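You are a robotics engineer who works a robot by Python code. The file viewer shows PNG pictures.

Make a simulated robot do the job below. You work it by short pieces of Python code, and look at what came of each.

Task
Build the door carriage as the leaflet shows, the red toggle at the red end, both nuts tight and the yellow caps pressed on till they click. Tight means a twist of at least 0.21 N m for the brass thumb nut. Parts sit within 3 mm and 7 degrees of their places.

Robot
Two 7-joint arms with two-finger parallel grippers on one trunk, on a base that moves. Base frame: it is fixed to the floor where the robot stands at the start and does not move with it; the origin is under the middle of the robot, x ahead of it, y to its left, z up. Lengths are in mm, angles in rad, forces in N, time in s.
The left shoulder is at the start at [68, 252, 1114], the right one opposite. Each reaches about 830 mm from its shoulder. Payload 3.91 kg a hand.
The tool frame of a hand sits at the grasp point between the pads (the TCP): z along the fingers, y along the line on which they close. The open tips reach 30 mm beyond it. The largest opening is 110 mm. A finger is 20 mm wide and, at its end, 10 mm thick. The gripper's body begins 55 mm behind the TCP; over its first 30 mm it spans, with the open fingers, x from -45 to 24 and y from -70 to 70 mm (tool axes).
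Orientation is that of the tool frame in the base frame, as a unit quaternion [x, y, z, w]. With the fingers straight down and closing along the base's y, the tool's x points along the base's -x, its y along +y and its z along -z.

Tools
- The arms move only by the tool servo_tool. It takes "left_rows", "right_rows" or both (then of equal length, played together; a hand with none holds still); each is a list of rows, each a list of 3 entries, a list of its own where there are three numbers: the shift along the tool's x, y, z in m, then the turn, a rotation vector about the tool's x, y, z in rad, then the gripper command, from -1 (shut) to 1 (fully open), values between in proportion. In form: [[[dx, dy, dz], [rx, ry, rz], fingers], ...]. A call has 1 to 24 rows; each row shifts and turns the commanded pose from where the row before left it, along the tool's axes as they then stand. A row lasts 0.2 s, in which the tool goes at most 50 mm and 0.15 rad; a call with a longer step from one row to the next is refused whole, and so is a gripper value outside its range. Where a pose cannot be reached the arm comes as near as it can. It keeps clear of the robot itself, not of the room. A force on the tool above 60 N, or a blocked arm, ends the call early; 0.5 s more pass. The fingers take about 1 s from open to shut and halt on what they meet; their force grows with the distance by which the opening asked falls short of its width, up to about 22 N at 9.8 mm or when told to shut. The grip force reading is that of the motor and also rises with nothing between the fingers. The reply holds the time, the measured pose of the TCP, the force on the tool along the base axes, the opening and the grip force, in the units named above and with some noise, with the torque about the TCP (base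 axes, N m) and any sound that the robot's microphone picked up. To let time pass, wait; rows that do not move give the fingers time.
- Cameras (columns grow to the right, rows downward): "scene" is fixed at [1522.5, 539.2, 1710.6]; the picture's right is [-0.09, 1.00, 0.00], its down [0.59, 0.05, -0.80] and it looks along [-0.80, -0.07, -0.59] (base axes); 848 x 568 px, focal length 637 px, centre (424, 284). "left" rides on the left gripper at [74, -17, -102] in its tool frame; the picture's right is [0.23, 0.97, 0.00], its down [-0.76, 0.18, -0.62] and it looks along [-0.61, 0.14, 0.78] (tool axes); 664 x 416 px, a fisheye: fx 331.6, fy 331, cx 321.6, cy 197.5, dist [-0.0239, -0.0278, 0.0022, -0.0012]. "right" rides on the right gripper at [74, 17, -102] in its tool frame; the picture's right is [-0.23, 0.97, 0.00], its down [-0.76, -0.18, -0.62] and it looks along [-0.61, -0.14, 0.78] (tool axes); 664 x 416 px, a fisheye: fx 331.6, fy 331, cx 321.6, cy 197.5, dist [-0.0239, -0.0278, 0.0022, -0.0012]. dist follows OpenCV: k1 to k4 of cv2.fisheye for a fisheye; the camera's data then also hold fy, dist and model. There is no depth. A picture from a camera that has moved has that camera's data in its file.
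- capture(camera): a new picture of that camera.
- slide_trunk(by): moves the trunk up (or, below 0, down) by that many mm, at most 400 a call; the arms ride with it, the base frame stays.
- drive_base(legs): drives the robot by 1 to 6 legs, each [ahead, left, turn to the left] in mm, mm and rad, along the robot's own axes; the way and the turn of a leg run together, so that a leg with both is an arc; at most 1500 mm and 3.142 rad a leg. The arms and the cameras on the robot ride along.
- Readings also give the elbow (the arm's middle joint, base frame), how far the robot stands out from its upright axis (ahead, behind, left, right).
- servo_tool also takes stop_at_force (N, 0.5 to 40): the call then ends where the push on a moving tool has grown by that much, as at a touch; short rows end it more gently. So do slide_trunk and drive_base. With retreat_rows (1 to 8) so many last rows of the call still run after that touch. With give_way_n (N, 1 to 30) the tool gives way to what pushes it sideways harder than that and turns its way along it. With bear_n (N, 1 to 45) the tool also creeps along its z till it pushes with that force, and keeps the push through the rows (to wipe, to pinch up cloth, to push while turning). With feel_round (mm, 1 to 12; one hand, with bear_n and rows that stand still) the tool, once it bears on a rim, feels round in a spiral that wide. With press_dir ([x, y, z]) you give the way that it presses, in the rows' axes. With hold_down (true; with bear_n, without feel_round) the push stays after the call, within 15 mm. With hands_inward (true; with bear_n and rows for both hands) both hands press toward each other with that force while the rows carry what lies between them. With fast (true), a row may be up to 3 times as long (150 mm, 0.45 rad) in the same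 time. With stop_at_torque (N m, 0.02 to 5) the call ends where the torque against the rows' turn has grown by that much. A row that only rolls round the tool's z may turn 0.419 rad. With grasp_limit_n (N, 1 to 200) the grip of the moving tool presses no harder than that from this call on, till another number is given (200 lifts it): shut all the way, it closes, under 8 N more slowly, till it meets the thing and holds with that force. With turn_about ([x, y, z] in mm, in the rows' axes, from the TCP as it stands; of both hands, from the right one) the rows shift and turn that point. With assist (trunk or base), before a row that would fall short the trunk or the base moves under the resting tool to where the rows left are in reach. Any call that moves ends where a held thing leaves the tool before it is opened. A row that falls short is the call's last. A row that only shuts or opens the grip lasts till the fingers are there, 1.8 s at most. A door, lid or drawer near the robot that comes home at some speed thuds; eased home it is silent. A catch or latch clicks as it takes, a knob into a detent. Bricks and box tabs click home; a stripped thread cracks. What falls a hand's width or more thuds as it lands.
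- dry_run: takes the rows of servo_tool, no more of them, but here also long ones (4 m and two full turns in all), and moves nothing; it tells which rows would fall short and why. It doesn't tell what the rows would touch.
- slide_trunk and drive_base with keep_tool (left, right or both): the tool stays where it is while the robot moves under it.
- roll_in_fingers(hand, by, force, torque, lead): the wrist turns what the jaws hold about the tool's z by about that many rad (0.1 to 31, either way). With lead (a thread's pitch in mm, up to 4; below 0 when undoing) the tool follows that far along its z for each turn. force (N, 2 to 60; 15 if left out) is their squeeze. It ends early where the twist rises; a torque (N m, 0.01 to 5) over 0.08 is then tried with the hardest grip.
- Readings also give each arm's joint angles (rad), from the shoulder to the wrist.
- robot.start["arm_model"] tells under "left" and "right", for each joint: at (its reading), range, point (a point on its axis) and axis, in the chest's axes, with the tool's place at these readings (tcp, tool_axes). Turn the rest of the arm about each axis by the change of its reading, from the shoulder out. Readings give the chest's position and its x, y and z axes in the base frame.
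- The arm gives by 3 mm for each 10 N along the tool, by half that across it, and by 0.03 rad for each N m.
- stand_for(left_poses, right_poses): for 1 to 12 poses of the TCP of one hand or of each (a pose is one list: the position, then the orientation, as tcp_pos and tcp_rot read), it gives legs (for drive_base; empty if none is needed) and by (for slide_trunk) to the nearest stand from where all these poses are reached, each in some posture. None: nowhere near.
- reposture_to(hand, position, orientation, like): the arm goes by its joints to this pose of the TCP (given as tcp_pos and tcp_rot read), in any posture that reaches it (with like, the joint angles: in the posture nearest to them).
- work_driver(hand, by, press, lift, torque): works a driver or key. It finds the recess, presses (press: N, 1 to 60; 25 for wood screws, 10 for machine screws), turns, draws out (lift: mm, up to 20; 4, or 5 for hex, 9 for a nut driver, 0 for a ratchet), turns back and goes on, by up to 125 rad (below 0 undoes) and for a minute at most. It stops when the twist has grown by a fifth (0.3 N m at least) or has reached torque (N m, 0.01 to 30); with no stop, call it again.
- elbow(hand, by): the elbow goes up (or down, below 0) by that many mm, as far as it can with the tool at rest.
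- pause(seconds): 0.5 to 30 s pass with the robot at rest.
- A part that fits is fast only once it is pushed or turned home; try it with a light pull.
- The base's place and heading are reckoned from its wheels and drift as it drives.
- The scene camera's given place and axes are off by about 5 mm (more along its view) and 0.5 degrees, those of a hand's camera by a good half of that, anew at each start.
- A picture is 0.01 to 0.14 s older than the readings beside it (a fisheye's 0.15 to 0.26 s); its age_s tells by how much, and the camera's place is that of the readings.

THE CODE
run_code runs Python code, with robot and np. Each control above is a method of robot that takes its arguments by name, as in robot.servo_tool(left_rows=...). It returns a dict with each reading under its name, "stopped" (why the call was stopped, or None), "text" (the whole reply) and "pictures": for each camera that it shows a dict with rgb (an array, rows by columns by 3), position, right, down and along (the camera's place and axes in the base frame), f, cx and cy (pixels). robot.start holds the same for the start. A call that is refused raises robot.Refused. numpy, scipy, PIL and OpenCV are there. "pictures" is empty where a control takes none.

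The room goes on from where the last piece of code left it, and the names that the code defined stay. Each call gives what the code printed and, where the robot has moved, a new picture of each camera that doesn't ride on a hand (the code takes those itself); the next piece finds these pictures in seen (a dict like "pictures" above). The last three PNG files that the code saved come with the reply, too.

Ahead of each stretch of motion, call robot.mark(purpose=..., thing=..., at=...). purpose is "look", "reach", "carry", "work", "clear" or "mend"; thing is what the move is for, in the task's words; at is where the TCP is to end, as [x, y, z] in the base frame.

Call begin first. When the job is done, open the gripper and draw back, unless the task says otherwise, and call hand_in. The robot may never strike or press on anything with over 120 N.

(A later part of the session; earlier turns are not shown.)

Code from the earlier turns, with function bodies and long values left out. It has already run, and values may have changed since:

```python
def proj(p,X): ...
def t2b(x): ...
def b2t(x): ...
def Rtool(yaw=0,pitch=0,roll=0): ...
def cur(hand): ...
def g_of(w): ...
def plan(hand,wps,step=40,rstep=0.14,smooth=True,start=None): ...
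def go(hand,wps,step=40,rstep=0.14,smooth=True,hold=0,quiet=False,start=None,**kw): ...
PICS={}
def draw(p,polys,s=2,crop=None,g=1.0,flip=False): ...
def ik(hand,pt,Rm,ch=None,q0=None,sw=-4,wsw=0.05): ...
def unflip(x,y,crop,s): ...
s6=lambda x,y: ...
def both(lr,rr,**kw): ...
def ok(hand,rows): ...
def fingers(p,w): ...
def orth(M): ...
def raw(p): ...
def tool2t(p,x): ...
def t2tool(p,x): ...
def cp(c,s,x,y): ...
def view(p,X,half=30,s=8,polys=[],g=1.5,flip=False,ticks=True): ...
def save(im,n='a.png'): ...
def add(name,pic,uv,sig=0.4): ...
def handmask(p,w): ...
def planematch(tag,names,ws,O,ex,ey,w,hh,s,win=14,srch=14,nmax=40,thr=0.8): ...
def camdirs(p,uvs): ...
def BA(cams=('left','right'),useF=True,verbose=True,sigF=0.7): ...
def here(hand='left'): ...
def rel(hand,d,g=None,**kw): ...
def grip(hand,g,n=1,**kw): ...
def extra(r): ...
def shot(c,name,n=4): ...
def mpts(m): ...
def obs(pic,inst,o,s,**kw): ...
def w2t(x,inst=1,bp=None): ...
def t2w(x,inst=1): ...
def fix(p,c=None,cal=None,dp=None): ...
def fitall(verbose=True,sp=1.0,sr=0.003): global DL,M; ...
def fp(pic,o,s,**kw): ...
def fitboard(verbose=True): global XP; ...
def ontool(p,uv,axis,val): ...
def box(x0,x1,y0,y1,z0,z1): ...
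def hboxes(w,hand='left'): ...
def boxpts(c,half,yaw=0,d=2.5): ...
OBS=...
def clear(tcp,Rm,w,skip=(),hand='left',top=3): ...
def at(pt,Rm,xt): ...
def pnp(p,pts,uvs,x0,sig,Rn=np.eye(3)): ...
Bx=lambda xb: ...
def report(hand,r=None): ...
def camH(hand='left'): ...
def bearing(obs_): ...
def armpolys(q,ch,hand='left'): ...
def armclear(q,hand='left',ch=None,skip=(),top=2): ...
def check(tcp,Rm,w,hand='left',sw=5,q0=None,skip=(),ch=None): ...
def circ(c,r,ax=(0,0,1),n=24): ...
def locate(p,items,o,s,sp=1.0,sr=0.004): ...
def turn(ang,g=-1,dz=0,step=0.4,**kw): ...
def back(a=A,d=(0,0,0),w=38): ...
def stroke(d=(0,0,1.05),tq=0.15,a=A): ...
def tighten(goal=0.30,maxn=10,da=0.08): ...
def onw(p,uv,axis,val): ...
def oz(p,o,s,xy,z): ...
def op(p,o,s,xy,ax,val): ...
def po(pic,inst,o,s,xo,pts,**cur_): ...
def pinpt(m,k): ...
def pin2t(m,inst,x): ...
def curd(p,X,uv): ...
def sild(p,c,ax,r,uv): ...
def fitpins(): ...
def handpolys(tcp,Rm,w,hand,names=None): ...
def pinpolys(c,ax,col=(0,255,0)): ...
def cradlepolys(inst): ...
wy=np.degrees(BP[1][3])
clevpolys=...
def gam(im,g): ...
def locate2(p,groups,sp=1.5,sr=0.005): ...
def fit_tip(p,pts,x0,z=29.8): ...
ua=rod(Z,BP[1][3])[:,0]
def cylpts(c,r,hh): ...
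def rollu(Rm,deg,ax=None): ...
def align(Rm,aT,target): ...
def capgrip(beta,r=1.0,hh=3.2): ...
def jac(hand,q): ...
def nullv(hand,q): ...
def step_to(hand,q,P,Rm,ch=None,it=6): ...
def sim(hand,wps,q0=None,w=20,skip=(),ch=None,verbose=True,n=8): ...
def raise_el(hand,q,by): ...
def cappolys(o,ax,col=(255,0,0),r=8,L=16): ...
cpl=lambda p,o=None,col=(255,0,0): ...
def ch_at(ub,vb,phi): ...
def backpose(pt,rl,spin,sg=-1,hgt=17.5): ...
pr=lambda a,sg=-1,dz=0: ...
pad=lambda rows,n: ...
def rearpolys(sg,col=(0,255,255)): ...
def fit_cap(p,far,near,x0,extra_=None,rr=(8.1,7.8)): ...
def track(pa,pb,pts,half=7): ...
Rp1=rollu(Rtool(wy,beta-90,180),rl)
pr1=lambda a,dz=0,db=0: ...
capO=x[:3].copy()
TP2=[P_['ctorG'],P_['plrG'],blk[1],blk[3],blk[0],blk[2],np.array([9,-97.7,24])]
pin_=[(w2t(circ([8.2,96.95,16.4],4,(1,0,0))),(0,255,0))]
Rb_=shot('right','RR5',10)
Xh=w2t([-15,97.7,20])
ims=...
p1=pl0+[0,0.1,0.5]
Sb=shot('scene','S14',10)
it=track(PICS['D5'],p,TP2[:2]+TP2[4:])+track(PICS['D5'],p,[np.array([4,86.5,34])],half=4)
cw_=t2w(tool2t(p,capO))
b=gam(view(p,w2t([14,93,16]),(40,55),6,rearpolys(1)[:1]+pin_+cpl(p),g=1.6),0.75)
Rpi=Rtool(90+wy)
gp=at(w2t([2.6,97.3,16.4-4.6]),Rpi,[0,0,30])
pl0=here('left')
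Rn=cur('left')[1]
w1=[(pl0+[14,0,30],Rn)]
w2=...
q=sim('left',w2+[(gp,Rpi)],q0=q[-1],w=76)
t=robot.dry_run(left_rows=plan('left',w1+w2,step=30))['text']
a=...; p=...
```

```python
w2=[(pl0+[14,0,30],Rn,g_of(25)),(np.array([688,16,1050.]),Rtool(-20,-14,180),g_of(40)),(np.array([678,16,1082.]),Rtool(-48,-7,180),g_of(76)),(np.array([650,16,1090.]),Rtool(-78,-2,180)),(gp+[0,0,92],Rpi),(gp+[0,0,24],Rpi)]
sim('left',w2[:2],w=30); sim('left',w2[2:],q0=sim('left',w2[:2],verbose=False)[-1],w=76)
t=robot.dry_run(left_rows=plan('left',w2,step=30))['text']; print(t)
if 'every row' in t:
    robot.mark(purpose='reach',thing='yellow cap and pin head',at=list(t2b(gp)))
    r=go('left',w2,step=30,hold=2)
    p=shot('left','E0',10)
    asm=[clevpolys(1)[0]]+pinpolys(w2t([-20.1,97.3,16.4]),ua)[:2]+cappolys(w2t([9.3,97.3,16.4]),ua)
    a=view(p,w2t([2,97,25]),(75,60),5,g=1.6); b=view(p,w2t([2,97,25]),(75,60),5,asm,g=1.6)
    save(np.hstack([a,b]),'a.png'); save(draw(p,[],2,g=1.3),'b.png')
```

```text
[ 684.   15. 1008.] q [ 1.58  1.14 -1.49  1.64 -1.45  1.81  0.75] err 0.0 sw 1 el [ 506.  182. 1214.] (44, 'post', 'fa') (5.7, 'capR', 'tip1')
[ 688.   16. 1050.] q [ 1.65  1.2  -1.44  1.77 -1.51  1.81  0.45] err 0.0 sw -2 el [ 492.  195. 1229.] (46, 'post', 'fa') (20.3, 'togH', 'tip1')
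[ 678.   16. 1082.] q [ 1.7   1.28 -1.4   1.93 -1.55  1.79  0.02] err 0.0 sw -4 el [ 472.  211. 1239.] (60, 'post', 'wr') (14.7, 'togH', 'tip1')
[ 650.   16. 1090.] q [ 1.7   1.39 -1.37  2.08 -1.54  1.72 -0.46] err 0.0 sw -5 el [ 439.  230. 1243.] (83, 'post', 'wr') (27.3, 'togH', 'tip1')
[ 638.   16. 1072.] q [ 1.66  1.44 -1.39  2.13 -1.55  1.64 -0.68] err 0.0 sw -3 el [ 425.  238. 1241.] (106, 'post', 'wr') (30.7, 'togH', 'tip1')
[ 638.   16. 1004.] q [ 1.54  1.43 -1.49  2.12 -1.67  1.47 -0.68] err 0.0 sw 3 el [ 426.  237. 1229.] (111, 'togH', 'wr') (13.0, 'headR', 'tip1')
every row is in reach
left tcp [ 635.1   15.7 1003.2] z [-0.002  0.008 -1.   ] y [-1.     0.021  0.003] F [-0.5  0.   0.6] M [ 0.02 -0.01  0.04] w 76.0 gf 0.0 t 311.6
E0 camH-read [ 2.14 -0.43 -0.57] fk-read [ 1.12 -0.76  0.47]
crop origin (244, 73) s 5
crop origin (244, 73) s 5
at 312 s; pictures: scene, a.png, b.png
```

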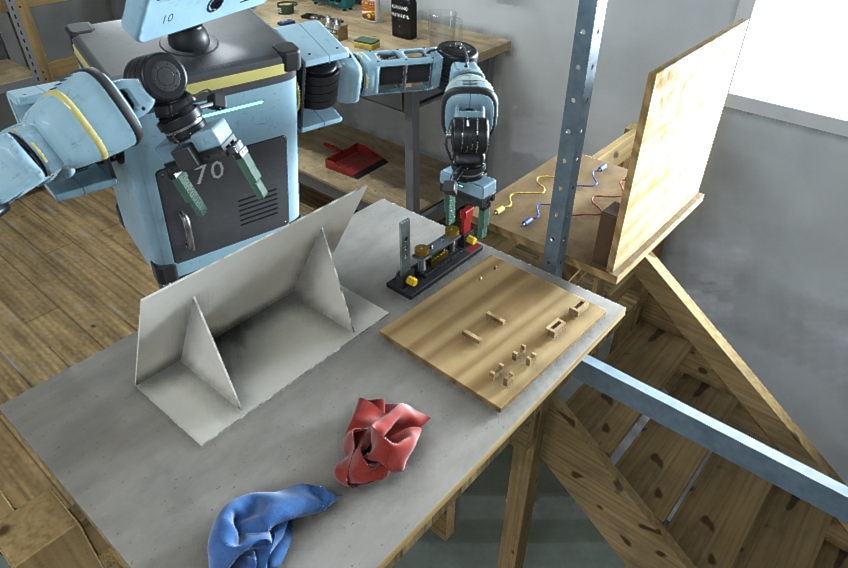

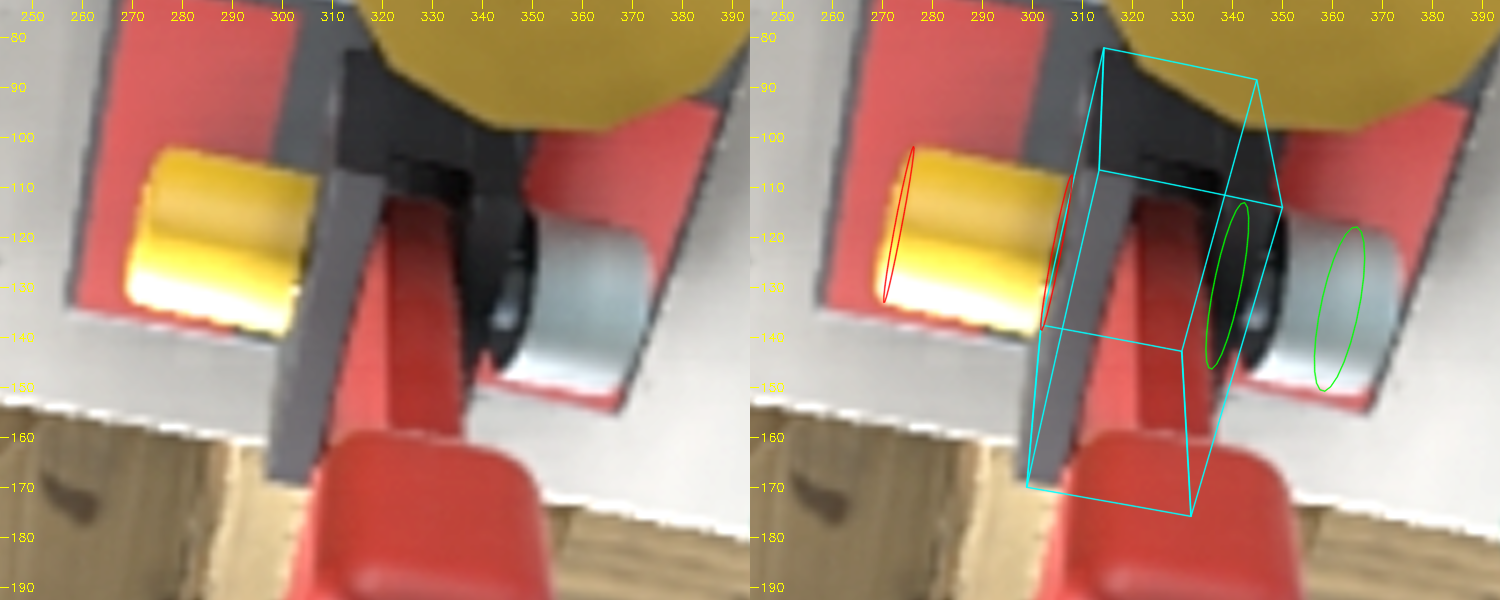

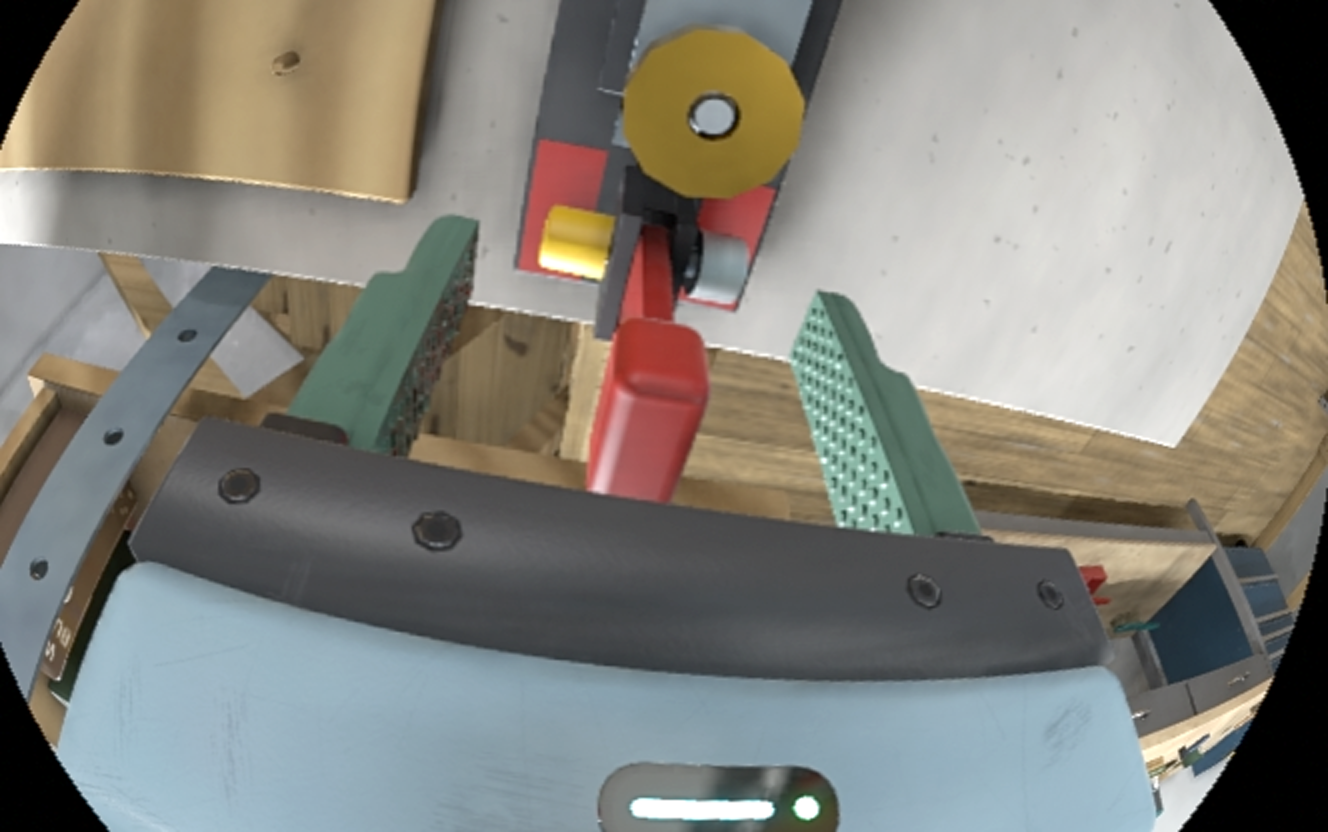

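```python
r=go('left',[(gp+[0,0,8],Rpi,g_of(66)),(gp,Rpi)],step=10,smooth=False,stop_at_force=3)
p=shot('left','E1',6)
a=view(p,w2t([2,97,25]),(85,60),4,g=1.6); b=view(p,w2t([2,97,25]),(85,60),4,asm,g=1.6)
save(np.hstack([a,b]),'a.png'); print(b2t(p['H'][0]))
```

```text
left tcp [639.6  15.1 980.3] z [-0.001 -0.003 -1.   ] y [-1.     0.01   0.001] F [0.5 0.7 0.7] M [-0.02 -0.01 -0.01] w 66.3 gf 0.1 t 313.1
E1 camH-read [-1.41  0.97  0.07] fk-read [-0.37 -0.    0.76]
crop origin (240, 100) s 4
crop origin (240, 100) s 4
[638.894  15.581 980.333]
at 313 s; pictures: scene, a.png
```

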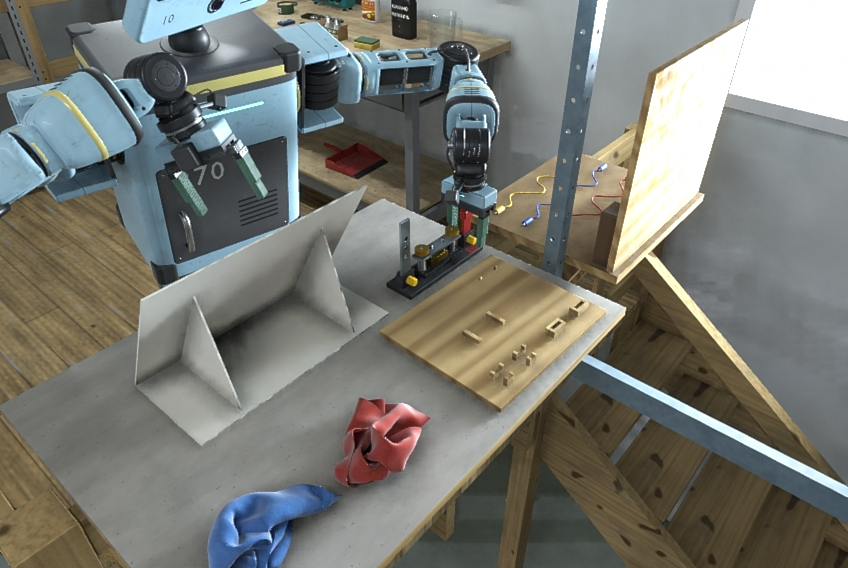

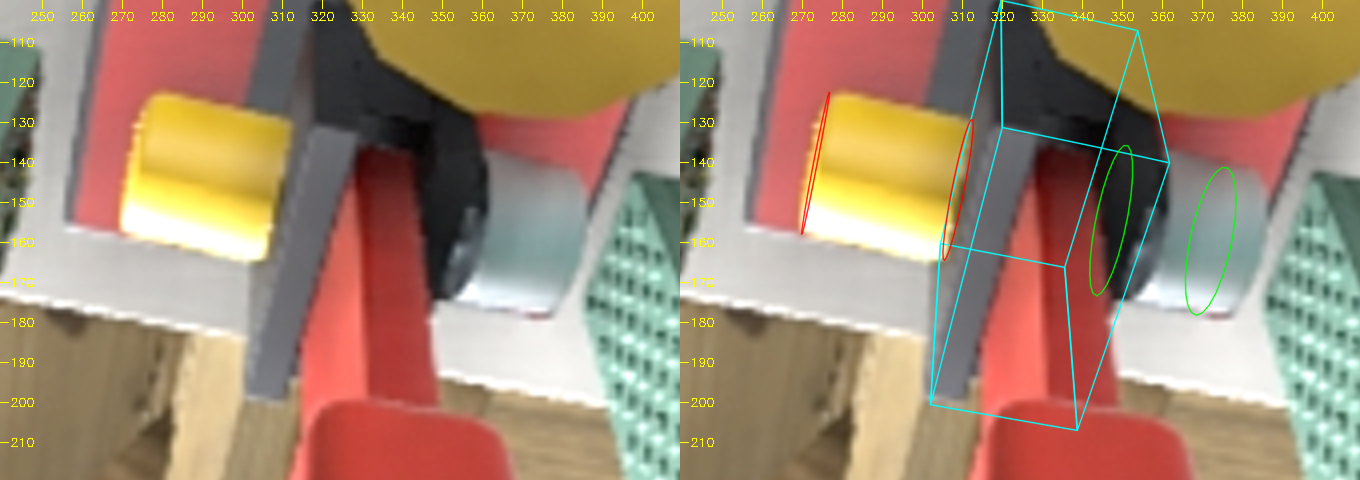

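```python
robot.mark(purpose='work',thing='yellow cap',at=list(t2b(here())))
r=grip('left',-1,n=3,grasp_limit_n=15)
p=shot('left','E2',8)
a=view(p,w2t([2,97,25]),(85,60),4,g=1.6); b=view(p,w2t([2,97,25]),(85,60),4,asm,g=1.6)
save(np.hstack([a,b]),'a.png')
```

```text
>> heard: snap
left tcp [639.2  15.3 980.6] z [-0.006 -0.002 -1.   ] y [-1.     0.012  0.006] F [-2.8 -0.6  0.7] M [-0.02  0.03 -0.02] w 46.0 gf 13.2 t 318.6
E2 camH-read [0.08 0.27 0.08] fk-read [-0.31 -0.28  0.85]
crop origin (241, 100) s 4
crop origin (241, 100) s 4
at 320 s; pictures: scene, a.png
```

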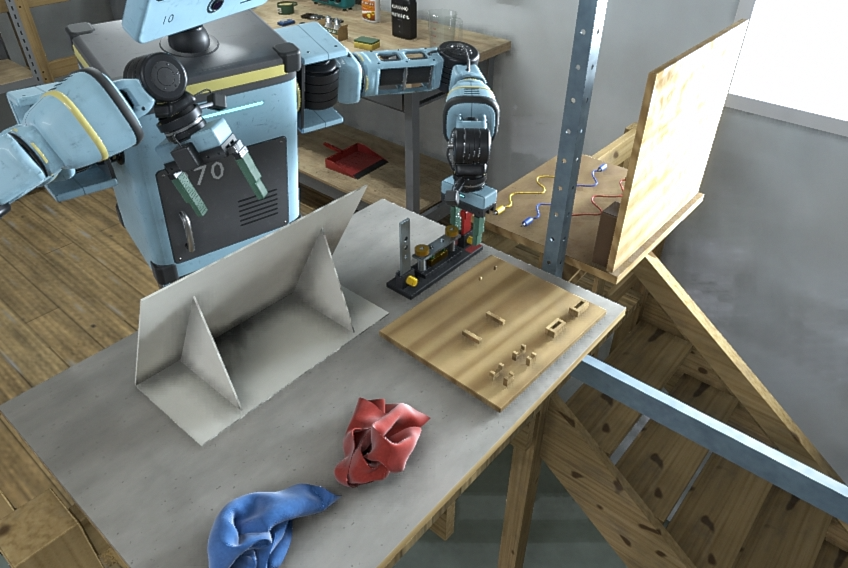

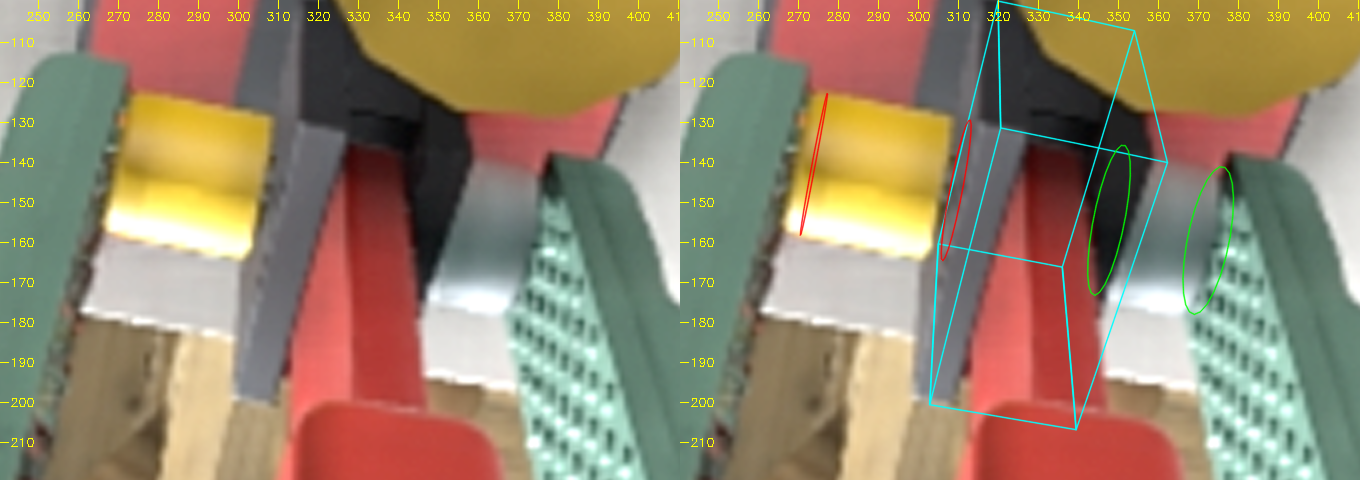

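```python
p0=here(); endp=np.array([575,-20,1150.])
robot.mark(purpose='clear',thing='door carriage',at=list(t2b(endp)))
grip('left',g_of(70),grasp_limit_n=200)
w3=[(p0+[0,0,95],Rpi,1.0),(p0+[-12,-4,130],Rpi),(endp,Rtool(60))]
sim('left',w3,w=110)
t=robot.dry_run(left_rows=plan('left',w3))['text']; print(t)
if 'every row' in t:
    go('left',w3,hold=2)
    p=shot('left','F0',10); S=shot('scene','S15',12)
    save(draw(p,[],2,g=1.4),'a.png')
    both_=sum([[clevpolys(sg)[0]]+cappolys(w2t([9.5,sg*97.7,16.4]),ua) for sg in (-1,1)],[])
    save(view(S,w2t([0,0,45]),(60,50),10,g=1.5),'b.png')
    save(view(p,w2t([0,0,40]),(150,100),4,g=1.8),'c.png')
```

```text
left tcp [639.5  14.9 981.4] z [ 0.002  0.001 -1.   ] y [-1.     0.012 -0.002] F [0.2 0.1 0.6] M [0.02 0.03 0.01] w 70.1 gf 0.1 t 320.5
[ 639.   15. 1076.] q [ 1.69  1.44 -1.41  2.13 -1.54  1.65 -0.68] err 0.0 sw -3 el [ 426.  237. 1242.] (100, 'togH', 'wr') (25.6, 'headR', 'tip1')
[ 627.   11. 1111.] q [ 1.76  1.44 -1.36  2.16 -1.46  1.73 -0.64] err 0.0 sw -6 el [ 425.  238. 1248.] (114, 'post', 'wr') (53.4, 'togH', 'tip1')
[ 575.  -20. 1150.] q [ 1.84  1.43 -1.28  2.33 -1.31  1.82 -0.95] err 0.0 sw -9 el [ 426.  237. 1256.] (132, 'post', 'wr') (68.2, 'togH', 'tip-1')
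every row is in reach
left tcp [ 575.4  -19.6 1148.9] z [ 0.    -0.006 -1.   ] y [-0.868  0.497 -0.003] F [0.4 0.  0.8] M [ 0.03  0.01 -0.01] w 110.1 gf 0.1 t 322.4
F0 camH-read [-0.42  1.13  0.65] fk-read [0.06 0.22 0.93]
crop origin (376, 195) s 10
crop origin (80, 0) s 4
at 322 s; pictures: scene, a.png, b.png, c.png
```

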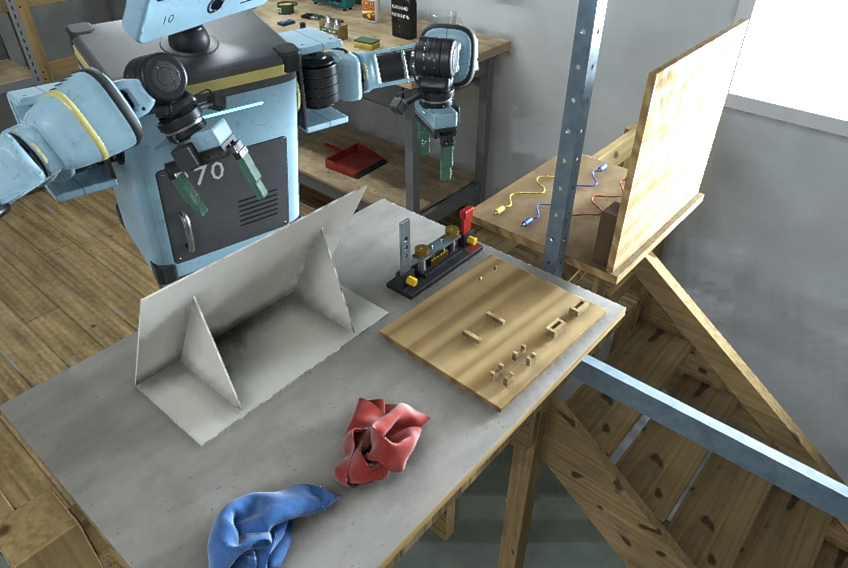

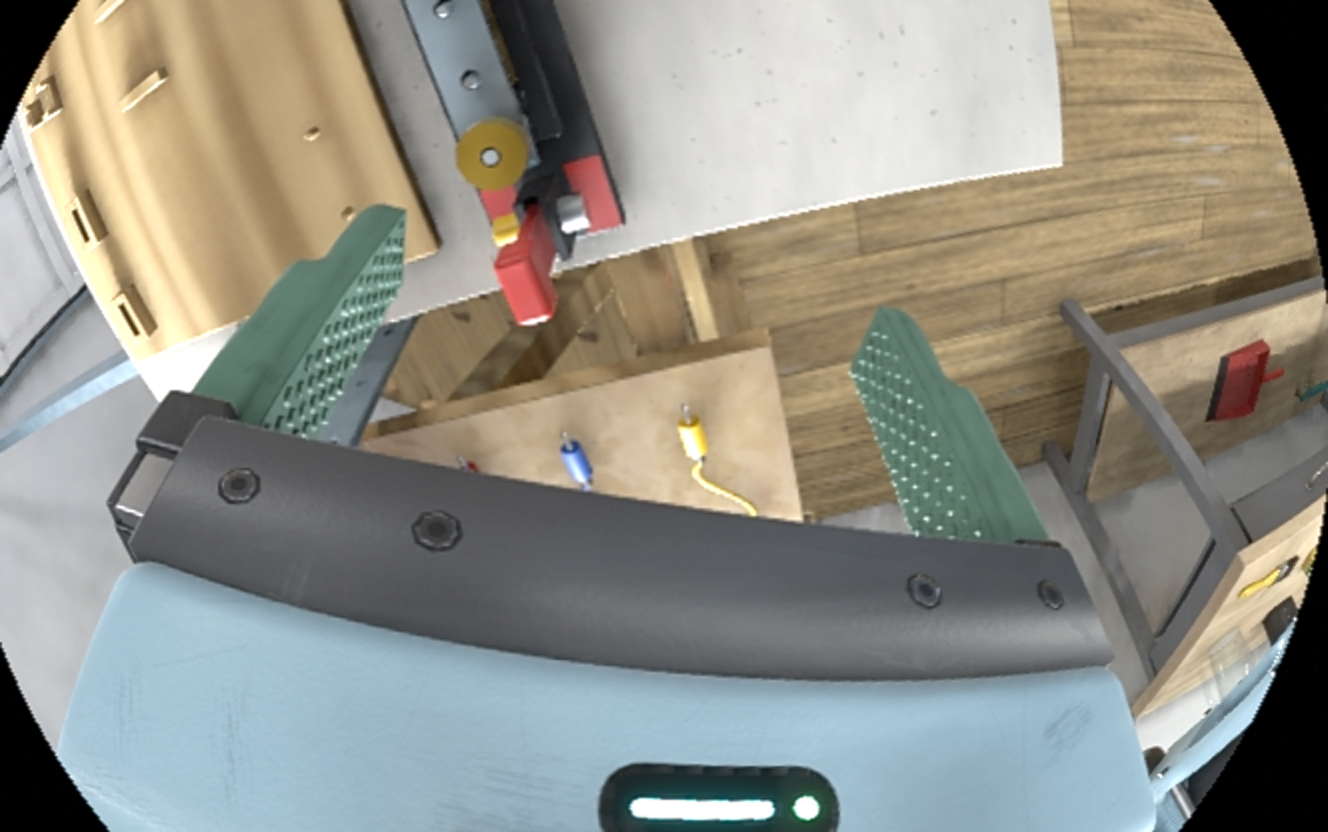

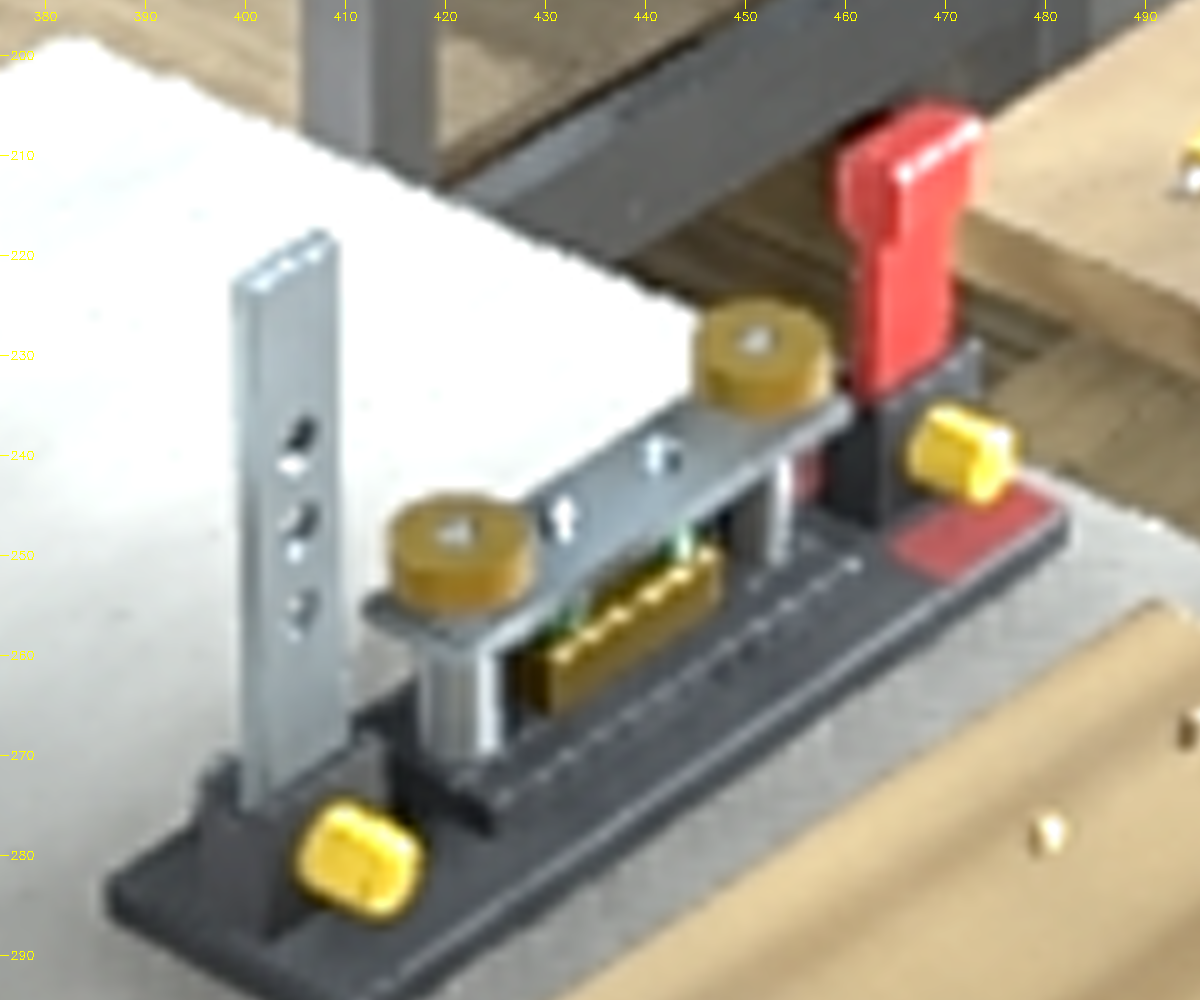

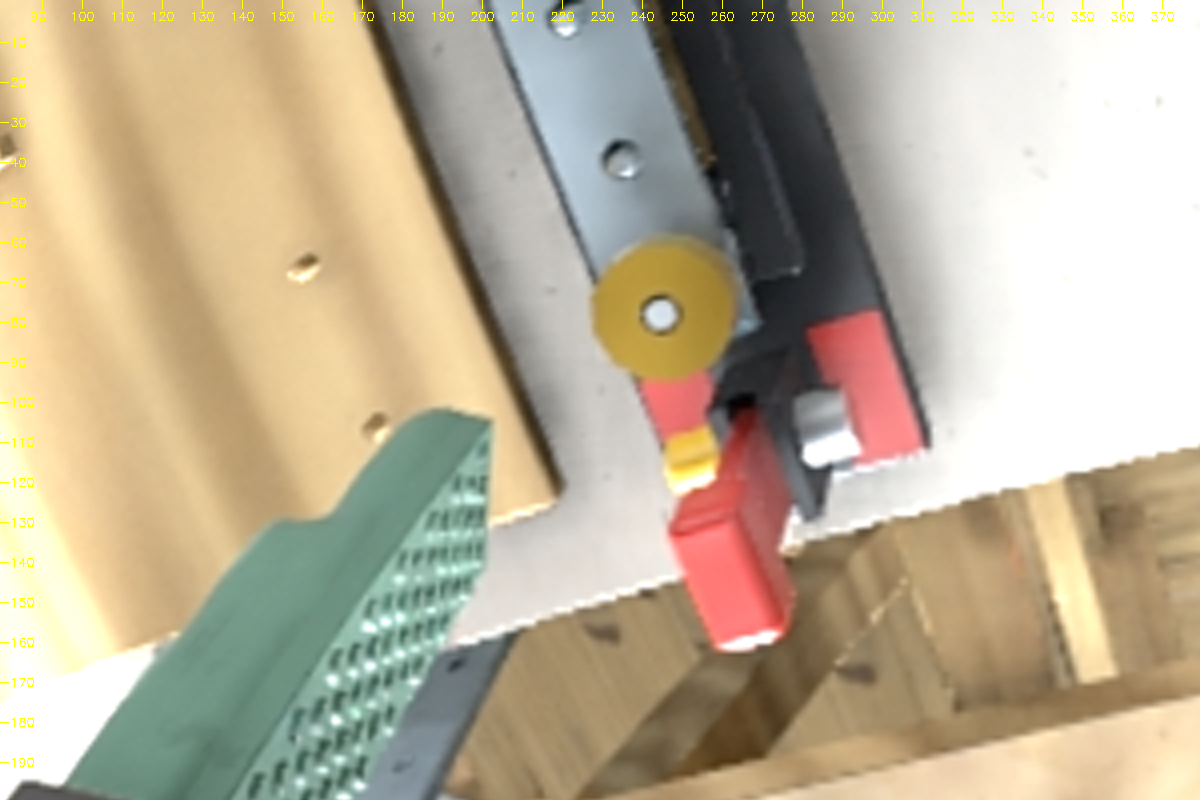

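Request:
hand_in()

```text
Handed in.
```

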